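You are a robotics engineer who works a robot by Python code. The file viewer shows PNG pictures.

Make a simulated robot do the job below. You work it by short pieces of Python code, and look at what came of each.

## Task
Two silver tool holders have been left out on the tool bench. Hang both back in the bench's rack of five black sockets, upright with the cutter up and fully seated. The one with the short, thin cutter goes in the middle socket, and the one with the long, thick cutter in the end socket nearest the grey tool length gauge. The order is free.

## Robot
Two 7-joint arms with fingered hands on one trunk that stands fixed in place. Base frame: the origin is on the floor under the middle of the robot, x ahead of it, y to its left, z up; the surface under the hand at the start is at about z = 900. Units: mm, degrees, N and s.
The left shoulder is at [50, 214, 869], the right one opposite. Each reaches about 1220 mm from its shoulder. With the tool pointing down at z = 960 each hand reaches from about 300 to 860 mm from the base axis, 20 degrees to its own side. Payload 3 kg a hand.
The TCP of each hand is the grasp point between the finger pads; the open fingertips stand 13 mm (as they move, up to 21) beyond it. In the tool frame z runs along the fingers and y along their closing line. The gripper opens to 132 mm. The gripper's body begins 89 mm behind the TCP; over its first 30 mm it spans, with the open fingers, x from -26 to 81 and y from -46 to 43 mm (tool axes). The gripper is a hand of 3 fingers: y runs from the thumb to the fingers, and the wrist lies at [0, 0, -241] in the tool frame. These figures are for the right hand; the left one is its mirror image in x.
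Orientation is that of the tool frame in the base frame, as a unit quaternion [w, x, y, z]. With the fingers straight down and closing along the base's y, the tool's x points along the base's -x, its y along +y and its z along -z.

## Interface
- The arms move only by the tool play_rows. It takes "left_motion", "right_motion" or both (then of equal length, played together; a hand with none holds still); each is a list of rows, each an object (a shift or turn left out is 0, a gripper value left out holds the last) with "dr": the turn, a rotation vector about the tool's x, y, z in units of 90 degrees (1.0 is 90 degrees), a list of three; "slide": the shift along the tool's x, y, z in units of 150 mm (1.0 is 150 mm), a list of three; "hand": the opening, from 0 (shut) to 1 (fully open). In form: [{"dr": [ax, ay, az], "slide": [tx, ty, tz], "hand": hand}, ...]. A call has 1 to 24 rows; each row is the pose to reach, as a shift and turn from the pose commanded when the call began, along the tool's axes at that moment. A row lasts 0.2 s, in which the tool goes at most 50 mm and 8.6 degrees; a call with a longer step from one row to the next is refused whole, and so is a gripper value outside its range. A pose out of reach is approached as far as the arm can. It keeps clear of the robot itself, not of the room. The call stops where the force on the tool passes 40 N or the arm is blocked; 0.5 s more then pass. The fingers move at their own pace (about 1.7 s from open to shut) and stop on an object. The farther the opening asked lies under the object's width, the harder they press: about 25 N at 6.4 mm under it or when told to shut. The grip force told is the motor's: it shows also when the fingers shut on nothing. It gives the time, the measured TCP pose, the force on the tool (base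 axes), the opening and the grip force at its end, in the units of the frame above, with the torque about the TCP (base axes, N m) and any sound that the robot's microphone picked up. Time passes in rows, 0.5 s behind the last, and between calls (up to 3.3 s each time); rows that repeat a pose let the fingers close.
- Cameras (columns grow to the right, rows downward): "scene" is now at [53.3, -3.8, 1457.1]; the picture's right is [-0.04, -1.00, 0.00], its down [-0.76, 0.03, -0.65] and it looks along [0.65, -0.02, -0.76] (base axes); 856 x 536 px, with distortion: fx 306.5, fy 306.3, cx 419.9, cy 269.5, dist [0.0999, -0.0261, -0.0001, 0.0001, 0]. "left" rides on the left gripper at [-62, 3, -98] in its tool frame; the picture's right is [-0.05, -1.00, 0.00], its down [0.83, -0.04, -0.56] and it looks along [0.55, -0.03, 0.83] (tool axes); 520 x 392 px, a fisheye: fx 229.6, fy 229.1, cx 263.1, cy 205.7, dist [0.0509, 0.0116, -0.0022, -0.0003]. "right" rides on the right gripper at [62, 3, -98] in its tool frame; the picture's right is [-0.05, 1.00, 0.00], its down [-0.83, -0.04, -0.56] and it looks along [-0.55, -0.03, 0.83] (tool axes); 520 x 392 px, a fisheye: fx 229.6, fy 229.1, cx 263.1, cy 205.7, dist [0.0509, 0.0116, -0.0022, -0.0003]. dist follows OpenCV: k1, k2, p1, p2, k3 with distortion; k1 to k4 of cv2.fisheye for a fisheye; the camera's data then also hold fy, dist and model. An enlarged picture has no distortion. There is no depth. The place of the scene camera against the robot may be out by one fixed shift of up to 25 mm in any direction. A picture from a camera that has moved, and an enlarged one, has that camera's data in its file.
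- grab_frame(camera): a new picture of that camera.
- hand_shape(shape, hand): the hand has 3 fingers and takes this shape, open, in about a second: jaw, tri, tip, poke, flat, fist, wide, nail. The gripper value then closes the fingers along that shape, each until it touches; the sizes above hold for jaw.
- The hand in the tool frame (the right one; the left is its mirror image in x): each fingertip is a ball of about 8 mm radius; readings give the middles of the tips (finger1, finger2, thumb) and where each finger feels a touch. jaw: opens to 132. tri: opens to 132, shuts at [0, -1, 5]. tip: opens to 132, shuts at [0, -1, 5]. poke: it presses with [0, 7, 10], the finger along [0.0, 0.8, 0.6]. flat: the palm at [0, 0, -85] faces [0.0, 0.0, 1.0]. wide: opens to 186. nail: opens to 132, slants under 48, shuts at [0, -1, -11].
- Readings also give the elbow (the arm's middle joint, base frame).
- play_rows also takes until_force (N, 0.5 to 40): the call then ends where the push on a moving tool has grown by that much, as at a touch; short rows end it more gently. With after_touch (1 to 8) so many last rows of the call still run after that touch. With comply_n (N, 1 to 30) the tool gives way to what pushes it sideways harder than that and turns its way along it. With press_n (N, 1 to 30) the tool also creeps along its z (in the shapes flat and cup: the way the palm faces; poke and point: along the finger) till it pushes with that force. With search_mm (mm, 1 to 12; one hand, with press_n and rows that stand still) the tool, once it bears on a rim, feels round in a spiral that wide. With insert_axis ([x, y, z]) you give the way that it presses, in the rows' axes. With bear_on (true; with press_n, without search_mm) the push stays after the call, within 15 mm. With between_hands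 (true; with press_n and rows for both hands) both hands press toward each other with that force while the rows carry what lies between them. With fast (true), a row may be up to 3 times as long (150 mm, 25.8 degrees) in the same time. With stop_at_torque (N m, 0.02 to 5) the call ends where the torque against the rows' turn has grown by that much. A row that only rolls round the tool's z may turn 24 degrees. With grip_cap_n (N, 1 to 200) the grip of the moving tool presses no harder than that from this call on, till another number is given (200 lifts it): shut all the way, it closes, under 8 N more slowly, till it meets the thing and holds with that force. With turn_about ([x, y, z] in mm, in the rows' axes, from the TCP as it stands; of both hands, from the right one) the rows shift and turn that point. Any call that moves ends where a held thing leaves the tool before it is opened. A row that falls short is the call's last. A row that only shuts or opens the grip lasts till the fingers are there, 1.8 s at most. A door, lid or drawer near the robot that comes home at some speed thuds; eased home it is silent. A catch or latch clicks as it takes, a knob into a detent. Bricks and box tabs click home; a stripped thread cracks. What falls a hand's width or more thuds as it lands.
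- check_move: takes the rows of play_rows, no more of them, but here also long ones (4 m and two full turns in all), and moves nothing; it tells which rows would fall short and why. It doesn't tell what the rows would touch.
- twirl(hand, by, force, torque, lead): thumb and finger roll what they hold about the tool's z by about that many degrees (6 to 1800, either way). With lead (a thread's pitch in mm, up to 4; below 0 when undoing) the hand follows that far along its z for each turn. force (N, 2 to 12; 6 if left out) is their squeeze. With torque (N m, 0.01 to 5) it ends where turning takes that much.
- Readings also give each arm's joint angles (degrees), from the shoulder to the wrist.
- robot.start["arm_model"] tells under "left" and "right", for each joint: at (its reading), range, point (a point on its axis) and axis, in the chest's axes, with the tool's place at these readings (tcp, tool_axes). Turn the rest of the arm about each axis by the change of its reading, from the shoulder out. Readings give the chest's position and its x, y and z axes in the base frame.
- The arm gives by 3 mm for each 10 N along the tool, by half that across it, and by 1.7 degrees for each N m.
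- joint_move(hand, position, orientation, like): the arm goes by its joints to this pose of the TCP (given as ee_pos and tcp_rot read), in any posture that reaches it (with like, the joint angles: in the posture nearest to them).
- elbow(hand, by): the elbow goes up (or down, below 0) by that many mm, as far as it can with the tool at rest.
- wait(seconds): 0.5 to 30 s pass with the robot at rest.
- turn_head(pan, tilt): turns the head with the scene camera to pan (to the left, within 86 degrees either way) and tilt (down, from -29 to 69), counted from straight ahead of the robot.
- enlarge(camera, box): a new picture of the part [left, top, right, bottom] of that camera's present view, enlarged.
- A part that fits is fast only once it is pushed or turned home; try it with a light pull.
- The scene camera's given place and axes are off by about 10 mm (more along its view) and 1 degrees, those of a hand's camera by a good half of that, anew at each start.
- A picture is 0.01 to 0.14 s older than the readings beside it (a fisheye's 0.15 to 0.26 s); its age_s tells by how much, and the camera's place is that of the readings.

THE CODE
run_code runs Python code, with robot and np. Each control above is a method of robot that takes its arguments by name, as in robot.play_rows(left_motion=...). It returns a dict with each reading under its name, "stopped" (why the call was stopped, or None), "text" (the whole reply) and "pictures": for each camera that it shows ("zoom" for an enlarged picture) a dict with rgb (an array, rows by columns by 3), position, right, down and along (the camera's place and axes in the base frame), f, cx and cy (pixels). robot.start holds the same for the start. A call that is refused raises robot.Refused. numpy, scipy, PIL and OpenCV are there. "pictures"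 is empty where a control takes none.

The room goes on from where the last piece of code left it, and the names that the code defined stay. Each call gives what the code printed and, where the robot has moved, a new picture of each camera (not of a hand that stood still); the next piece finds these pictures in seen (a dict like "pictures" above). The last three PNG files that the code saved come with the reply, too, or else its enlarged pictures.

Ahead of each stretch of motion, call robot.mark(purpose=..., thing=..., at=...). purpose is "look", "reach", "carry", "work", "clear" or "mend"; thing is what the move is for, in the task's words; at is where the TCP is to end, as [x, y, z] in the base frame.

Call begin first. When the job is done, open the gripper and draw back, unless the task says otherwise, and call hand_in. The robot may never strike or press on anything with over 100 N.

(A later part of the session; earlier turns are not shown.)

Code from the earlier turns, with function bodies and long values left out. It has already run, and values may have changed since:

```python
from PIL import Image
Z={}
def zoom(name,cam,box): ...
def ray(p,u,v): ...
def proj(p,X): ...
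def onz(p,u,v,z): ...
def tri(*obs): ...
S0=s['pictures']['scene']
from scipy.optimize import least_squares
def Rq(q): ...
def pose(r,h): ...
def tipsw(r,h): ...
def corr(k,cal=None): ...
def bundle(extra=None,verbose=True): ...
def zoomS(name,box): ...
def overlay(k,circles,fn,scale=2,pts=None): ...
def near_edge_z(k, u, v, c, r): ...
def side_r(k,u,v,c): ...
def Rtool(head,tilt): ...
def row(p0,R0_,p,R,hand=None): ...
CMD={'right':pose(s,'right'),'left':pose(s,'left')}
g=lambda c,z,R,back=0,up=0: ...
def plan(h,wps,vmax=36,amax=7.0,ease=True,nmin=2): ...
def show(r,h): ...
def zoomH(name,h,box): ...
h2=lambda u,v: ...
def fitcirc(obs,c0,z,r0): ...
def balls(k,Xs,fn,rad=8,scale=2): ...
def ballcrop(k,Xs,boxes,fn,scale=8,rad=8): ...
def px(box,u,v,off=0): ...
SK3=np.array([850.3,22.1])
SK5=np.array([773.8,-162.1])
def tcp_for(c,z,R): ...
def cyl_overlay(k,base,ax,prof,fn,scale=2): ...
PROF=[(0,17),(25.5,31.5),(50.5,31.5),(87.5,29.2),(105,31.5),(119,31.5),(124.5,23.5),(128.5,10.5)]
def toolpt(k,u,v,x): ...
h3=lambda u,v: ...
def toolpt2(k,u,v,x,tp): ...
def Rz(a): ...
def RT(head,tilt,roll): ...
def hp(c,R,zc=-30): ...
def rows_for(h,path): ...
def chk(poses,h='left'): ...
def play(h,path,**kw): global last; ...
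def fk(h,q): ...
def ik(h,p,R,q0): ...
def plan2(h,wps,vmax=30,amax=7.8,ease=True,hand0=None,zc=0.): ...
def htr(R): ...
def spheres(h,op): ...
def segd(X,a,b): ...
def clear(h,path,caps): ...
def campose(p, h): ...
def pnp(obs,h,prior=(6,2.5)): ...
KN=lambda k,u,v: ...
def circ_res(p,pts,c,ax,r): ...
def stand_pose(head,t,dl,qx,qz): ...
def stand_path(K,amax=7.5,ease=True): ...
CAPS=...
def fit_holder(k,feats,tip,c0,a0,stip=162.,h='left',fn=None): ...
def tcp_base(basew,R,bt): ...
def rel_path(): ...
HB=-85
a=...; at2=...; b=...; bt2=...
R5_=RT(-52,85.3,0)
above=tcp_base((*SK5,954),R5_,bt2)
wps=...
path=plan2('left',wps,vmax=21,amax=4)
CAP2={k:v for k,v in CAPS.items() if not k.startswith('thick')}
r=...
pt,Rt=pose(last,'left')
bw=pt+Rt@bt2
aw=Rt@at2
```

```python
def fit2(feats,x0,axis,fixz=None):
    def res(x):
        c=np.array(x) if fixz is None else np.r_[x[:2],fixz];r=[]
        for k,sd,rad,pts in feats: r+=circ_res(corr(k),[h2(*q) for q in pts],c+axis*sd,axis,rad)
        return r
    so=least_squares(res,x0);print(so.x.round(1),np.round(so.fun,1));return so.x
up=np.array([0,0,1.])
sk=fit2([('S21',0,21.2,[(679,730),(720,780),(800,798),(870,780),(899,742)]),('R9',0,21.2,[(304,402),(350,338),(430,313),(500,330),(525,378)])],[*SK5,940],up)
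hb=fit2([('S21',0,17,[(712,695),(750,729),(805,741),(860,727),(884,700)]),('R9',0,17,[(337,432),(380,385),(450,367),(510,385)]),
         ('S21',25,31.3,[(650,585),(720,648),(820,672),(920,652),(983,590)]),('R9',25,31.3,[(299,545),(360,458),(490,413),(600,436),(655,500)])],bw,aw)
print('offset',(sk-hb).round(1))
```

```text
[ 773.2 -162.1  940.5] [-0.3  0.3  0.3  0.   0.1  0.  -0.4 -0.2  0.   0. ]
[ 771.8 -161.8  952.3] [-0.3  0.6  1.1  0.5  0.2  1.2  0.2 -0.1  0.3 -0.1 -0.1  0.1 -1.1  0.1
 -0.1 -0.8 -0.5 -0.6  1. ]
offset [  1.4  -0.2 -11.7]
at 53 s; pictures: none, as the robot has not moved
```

```python
p0=CMD['left'][0]+[1.3,-0.2,0]
path=[(p0+[0,0,dz],R5_,None) for dz in (-2,-6,-11,-16,-21,-26,-30,-33,-36,-39,-42)]
robot.mark(purpose='carry',thing='tool holder with the long, thick cutter',at=(p0-[0,0,35]).round(0).tolist())
r=play('left',path,until_force=10);print('went down',p0[2]-r['left_ee_pos'][2])
zoomS('S22',[445,140,510,215])
```

```text
t 56.1 stopped stopped in row 11 (left hand): the force on the tool changed by as much as was asked; the commanded pose now lies on the row's line, as far along as the tool got | pos [ 805.5 -199.7 1011.2] err [1.4 1.5 8.1] rot err [0.48 0.12 0.1 ]
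 F [-0.1, 0.3, -13.7] T [-0.53, -0.4, -0.06] w 5.9 grip 25.1 tips [[-12.2, 7.1, 1.4], [12.4, 1.7, 2.2], [0.4, -3.9, 1.1]]
 other: {'left_touch': [[-12.2, 31.2, -55.8], [11.5, 29.5, -52.5], [0.9, -18.9, -27.5]], "left joints allow a turn about the tool's z of": [290.0, -60.0], 'stopped in row 11 (left hand)': "the force on the tool changed by as much as was asked; the commanded pose now lies on the row's line, as far along as the tool got"} joints [-38.0, 15.4, 24.0, 21.6, -72.4, -13.8, 109.2] elbow [475.9, 141.4, 1193.4]
["stopped in row 11 (left hand): the force on the tool changed by as much as was asked; the commanded pose now lies on the row's line, as far along as the tool got"]
went down 33.88288699706686
S22 {'position': [53.5, -3.8, 1457.1], 'right': [-0.0364, -0.9993, 0.0], 'down': [-0.7611, 0.0278, -0.6481], 'along': [0.6476, -0.0236, -0.7616], 'f': 2239.7, 'cx': 12.3, 'cy': 930.7, 'age_s': 0.027, 'rgb': (537, 856, 3)}
at 56 s; pictures: scene, left, 129_zoom.png
```

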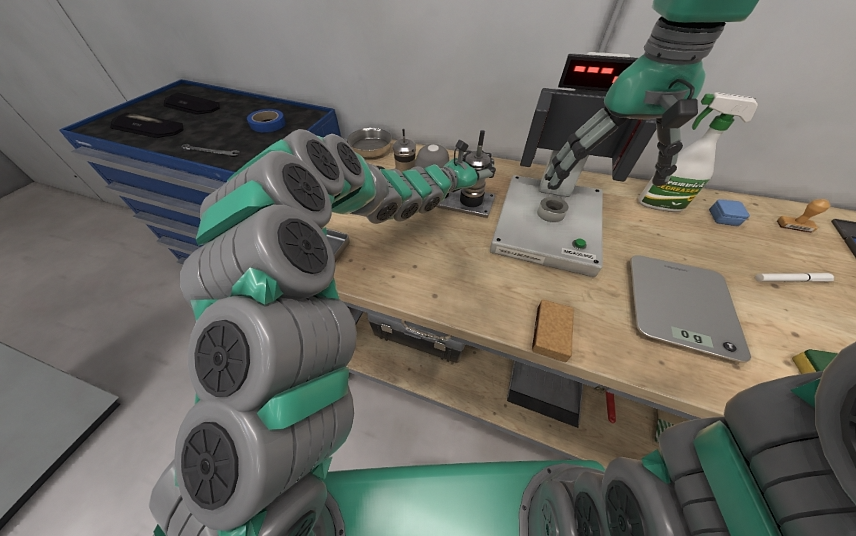

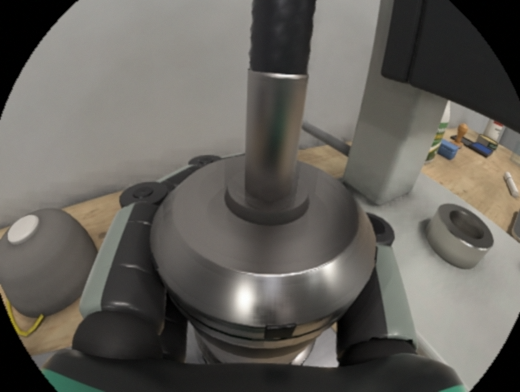

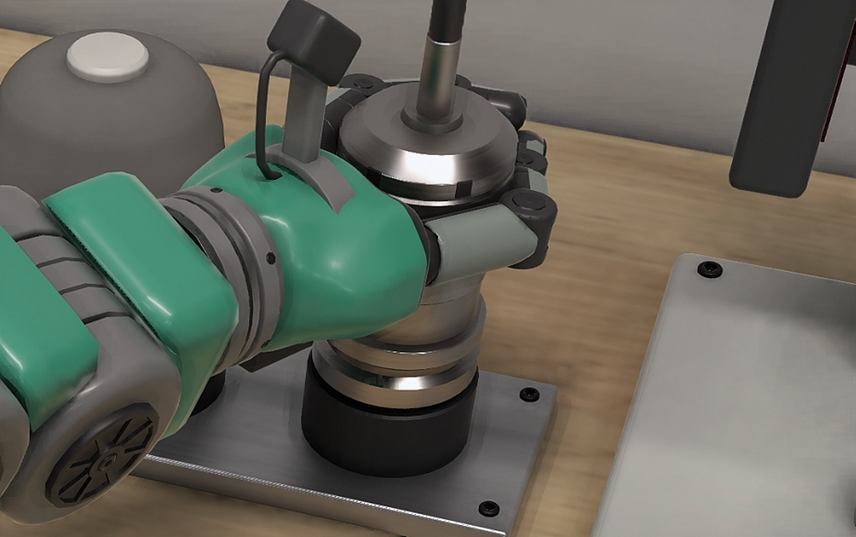

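```python
CMD['left']=(np.array([p0[0],p0[1],1011.2]),R5_)
seat=CMD['left'][0]-[0,0,3]
b1=seat-R5_[:,2]*95;b2=seat-R5_[:,2]*185+[-15,0,45]
CAP2.update(thick=((*SK5,930),(*SK5,1030),32),thickcut=((*SK5,1030),(*SK5,1107),7))
ret=plan2('left',[(seat,(-52,85.3,0),0.8),(b1,(-52,85.3,0),0.9),(b2,(-52,80,0),1.0)],vmax=30)
print(clear('left',ret[1:],CAP2))
path=[(seat,R5_,0.0),(seat,R5_,0.8)]+ret
r=chk(path)
if 'every row' in r['text']:
    robot.mark(purpose='clear',thing='tool holder with the long, thick cutter',at=b2.round(0).tolist())
    r=play('left',path)
```

```text
{'fork': (np.float64(69.0), 0, 12), 'fork2': (np.float64(67.0), 0, 6), 's4': (np.float64(34.0), 0, 7), 's5': (np.float64(51.0), 0, 10), 'thin': (np.float64(66.0), 3, 10), 'thincut': (np.float64(95.0), 3, 11), 'tray': (np.float64(104.0), 3, 3), 's2': (np.float64(175.0), 3, 10), 'thick': (np.float64(18.0), 0, 9), 'thickcut': (np.float64(45.0), 0, 1), 'table': (66, 0, 3)}
every row is in reach
t 60.6 stopped None | pos [ 677.6  -54.8 1068.5] err [2.  1.1 0.1] rot err [0.19 0.2  0.04]
 F [0.0, 0.2, 0.5] T [0.01, 0.01, 0.01] w 131.7 grip 0.1 tips [[-12.5, 74.3, 5.5], [12.4, 74.2, 5.3], [0.0, -75.3, 3.4]]
 other: {"left joints allow a turn about the tool's z of": [320.0, -80.0]} joints [-13.0, 7.2, 28.4, 31.1, -81.4, -8.7, 95.5] elbow [369.4, 324.5, 1254.2]
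[]
at 61 s; pictures: scene, left
```

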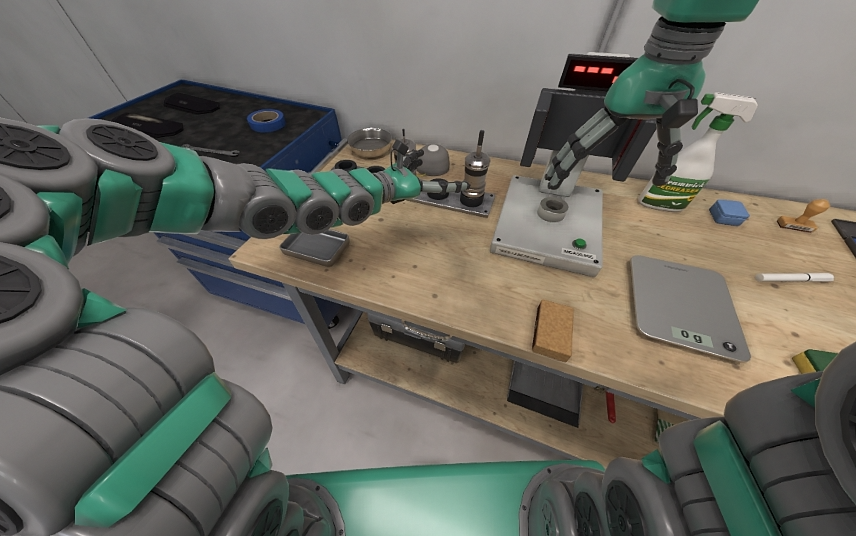

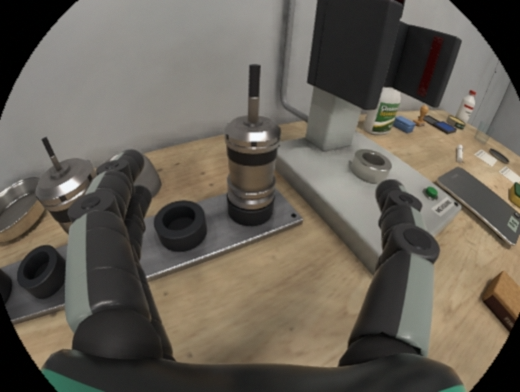

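```python
zoomS('S23',[385,115,505,220]);zoomH('R10','right',[305,222,400,330])
im=overlay('S23',[(*SK5,918+sd,rr) for sd,rr in PROF[1:]+[(188,6)]]+[(*SK3,918+161,3),(*SK3,918+128.5,10.3)],'o1.png')
overlay('R10',[(*SK5,918+sd,rr) for sd,rr in PROF[1:]+[(188,6)]],'o2.png')
now=robot.grab_frame(camera='scene')['pictures']['scene']['rgb']
d=np.abs(now.astype(int)-S0['rgb'].astype(int)).max(2).clip(0,80)*3
Image.fromarray(np.vstack([now,np.dstack([d]*3).astype(np.uint8)])).save('o3.png')
```

```text
S23 {'position': [53.3, -3.8, 1457.1], 'right': [-0.0364, -0.9993, 0.0], 'down': [-0.761, 0.0277, -0.6482], 'along': [0.6477, -0.0236, -0.7615], 'f': 1612.9, 'cx': 297.7, 'cy': 794.8, 'age_s': 0.056, 'rgb': (537, 856, 3)}
at 61 s; pictures: o1.png, o2.png, o3.png
```

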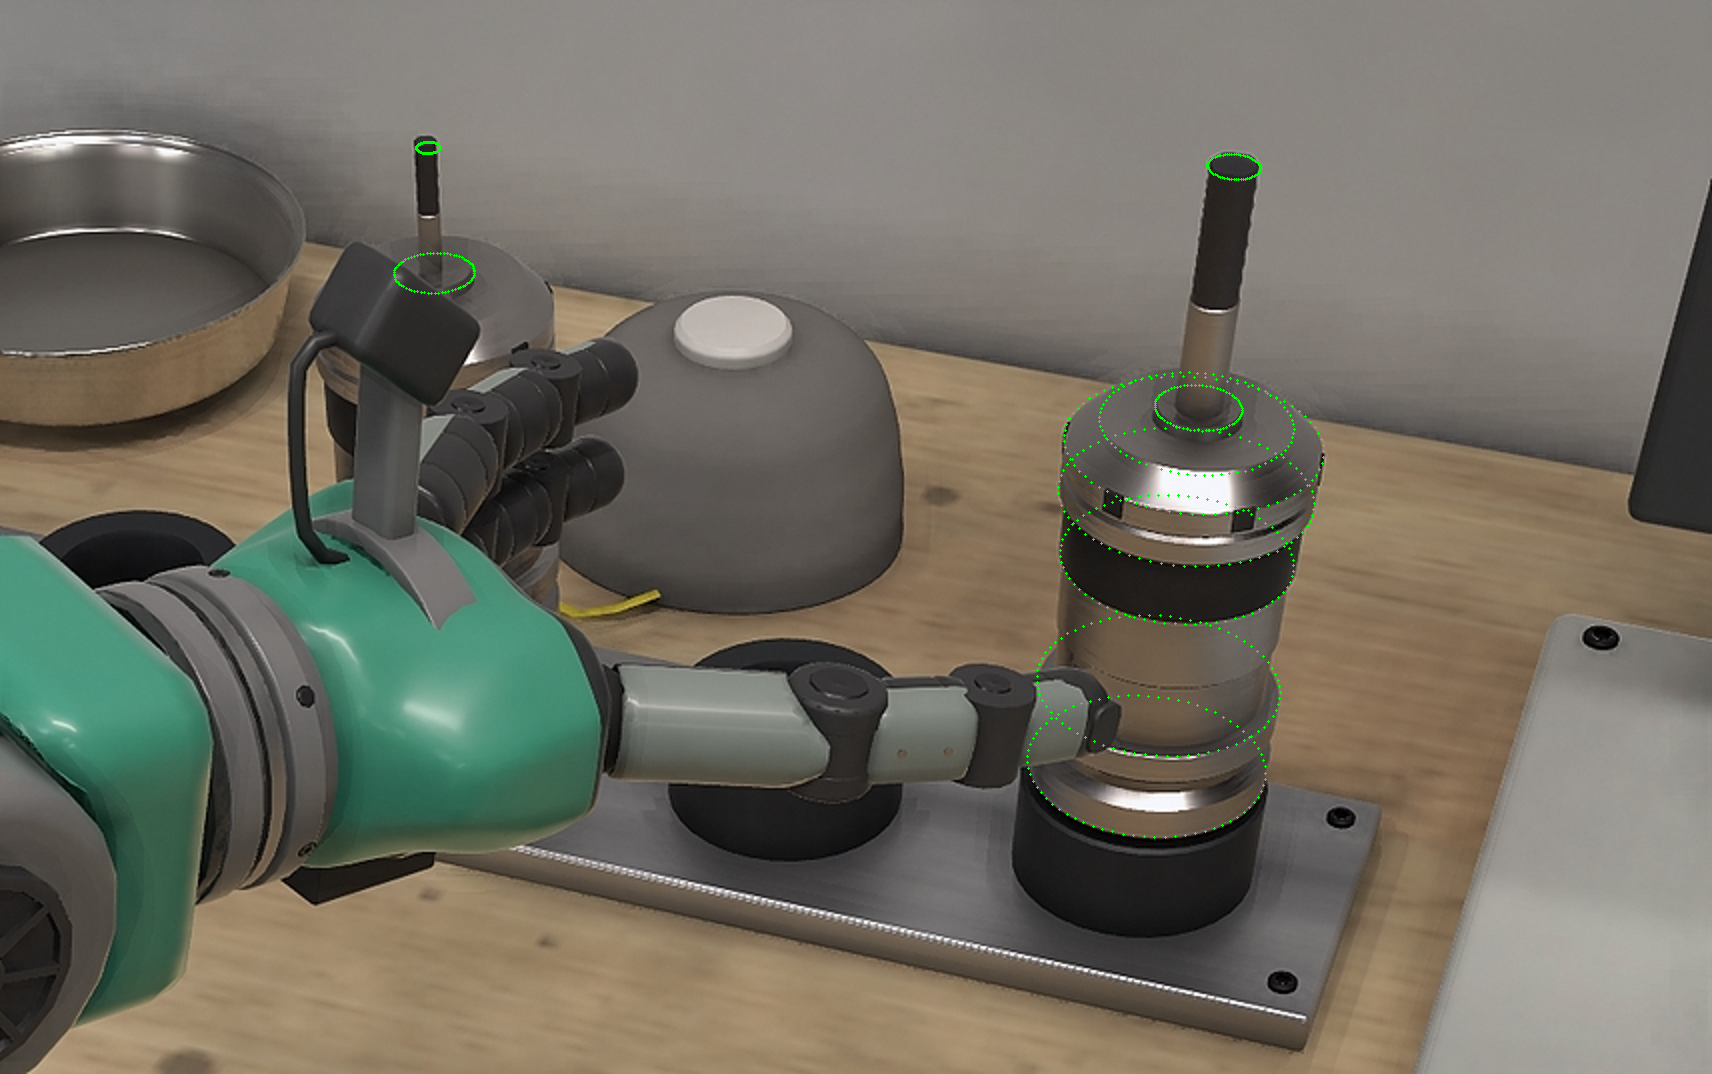

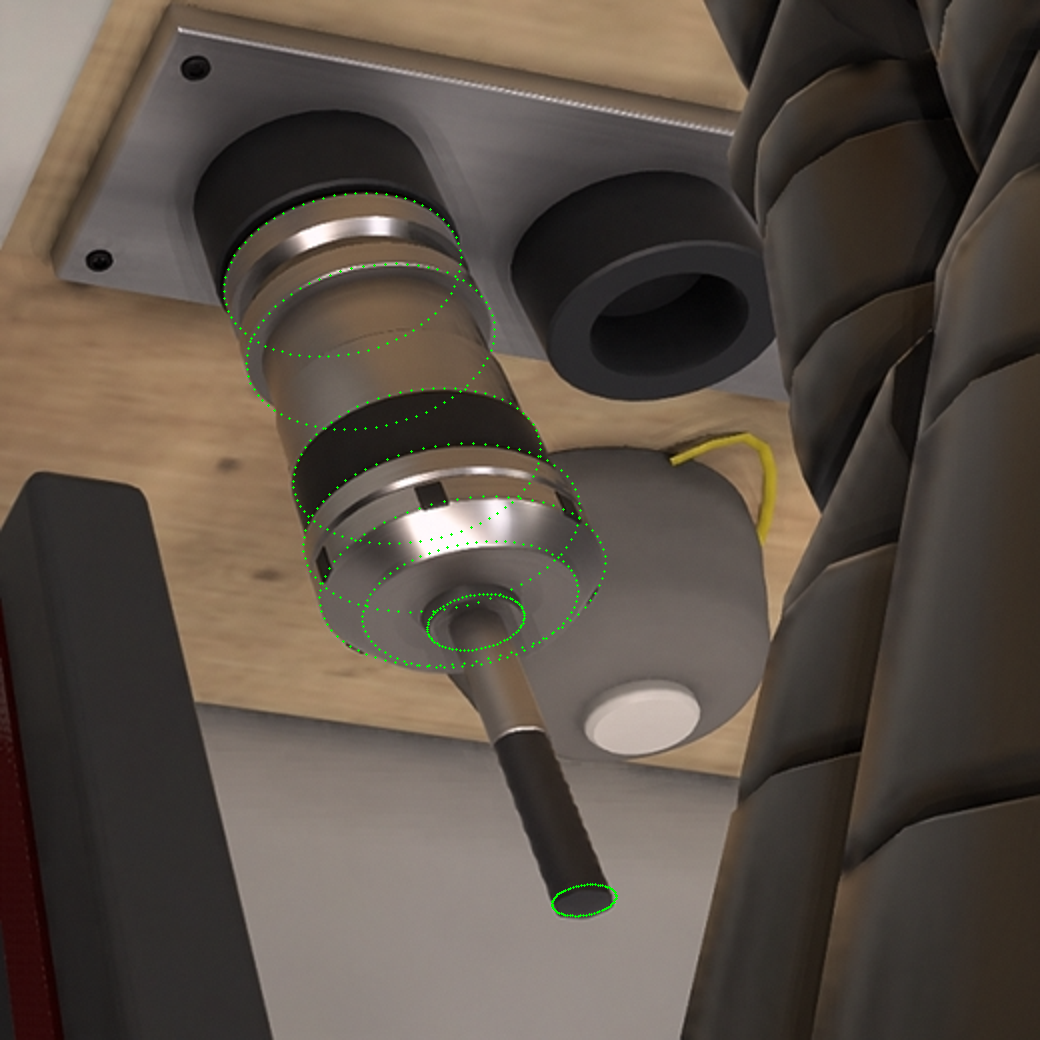

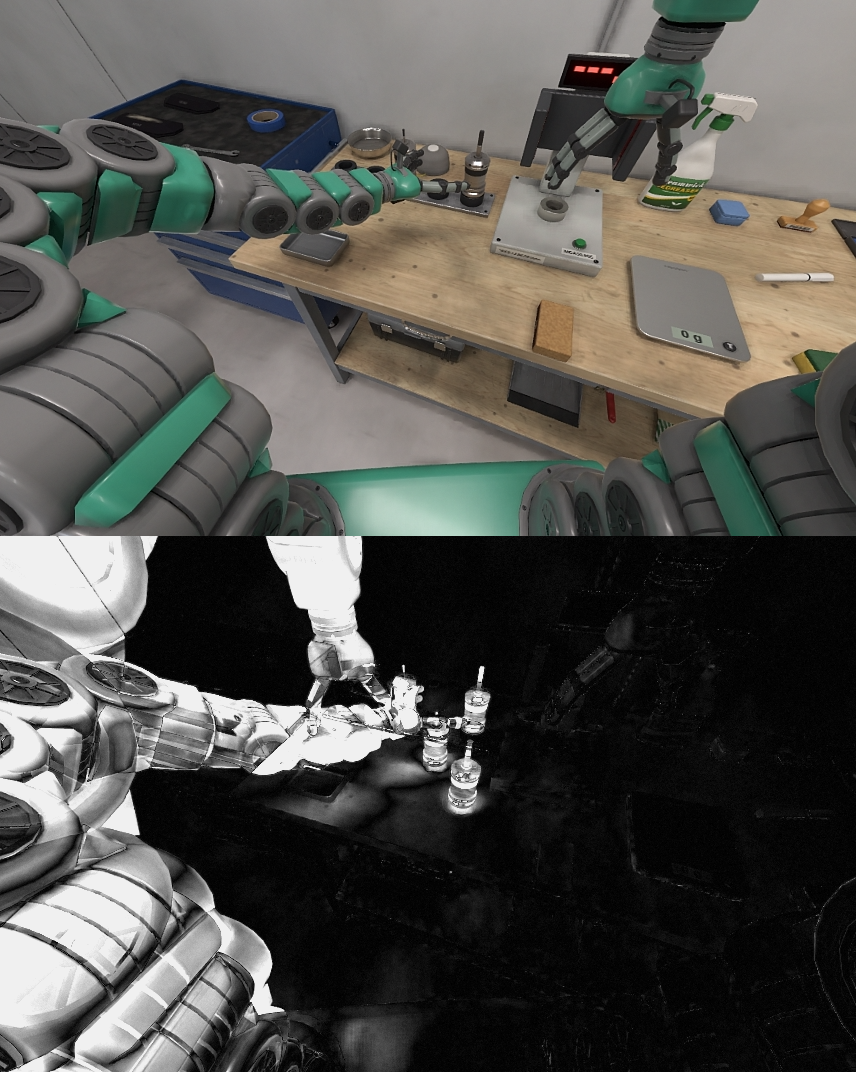

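Request:
hand_in()

```text
Handed in.
```

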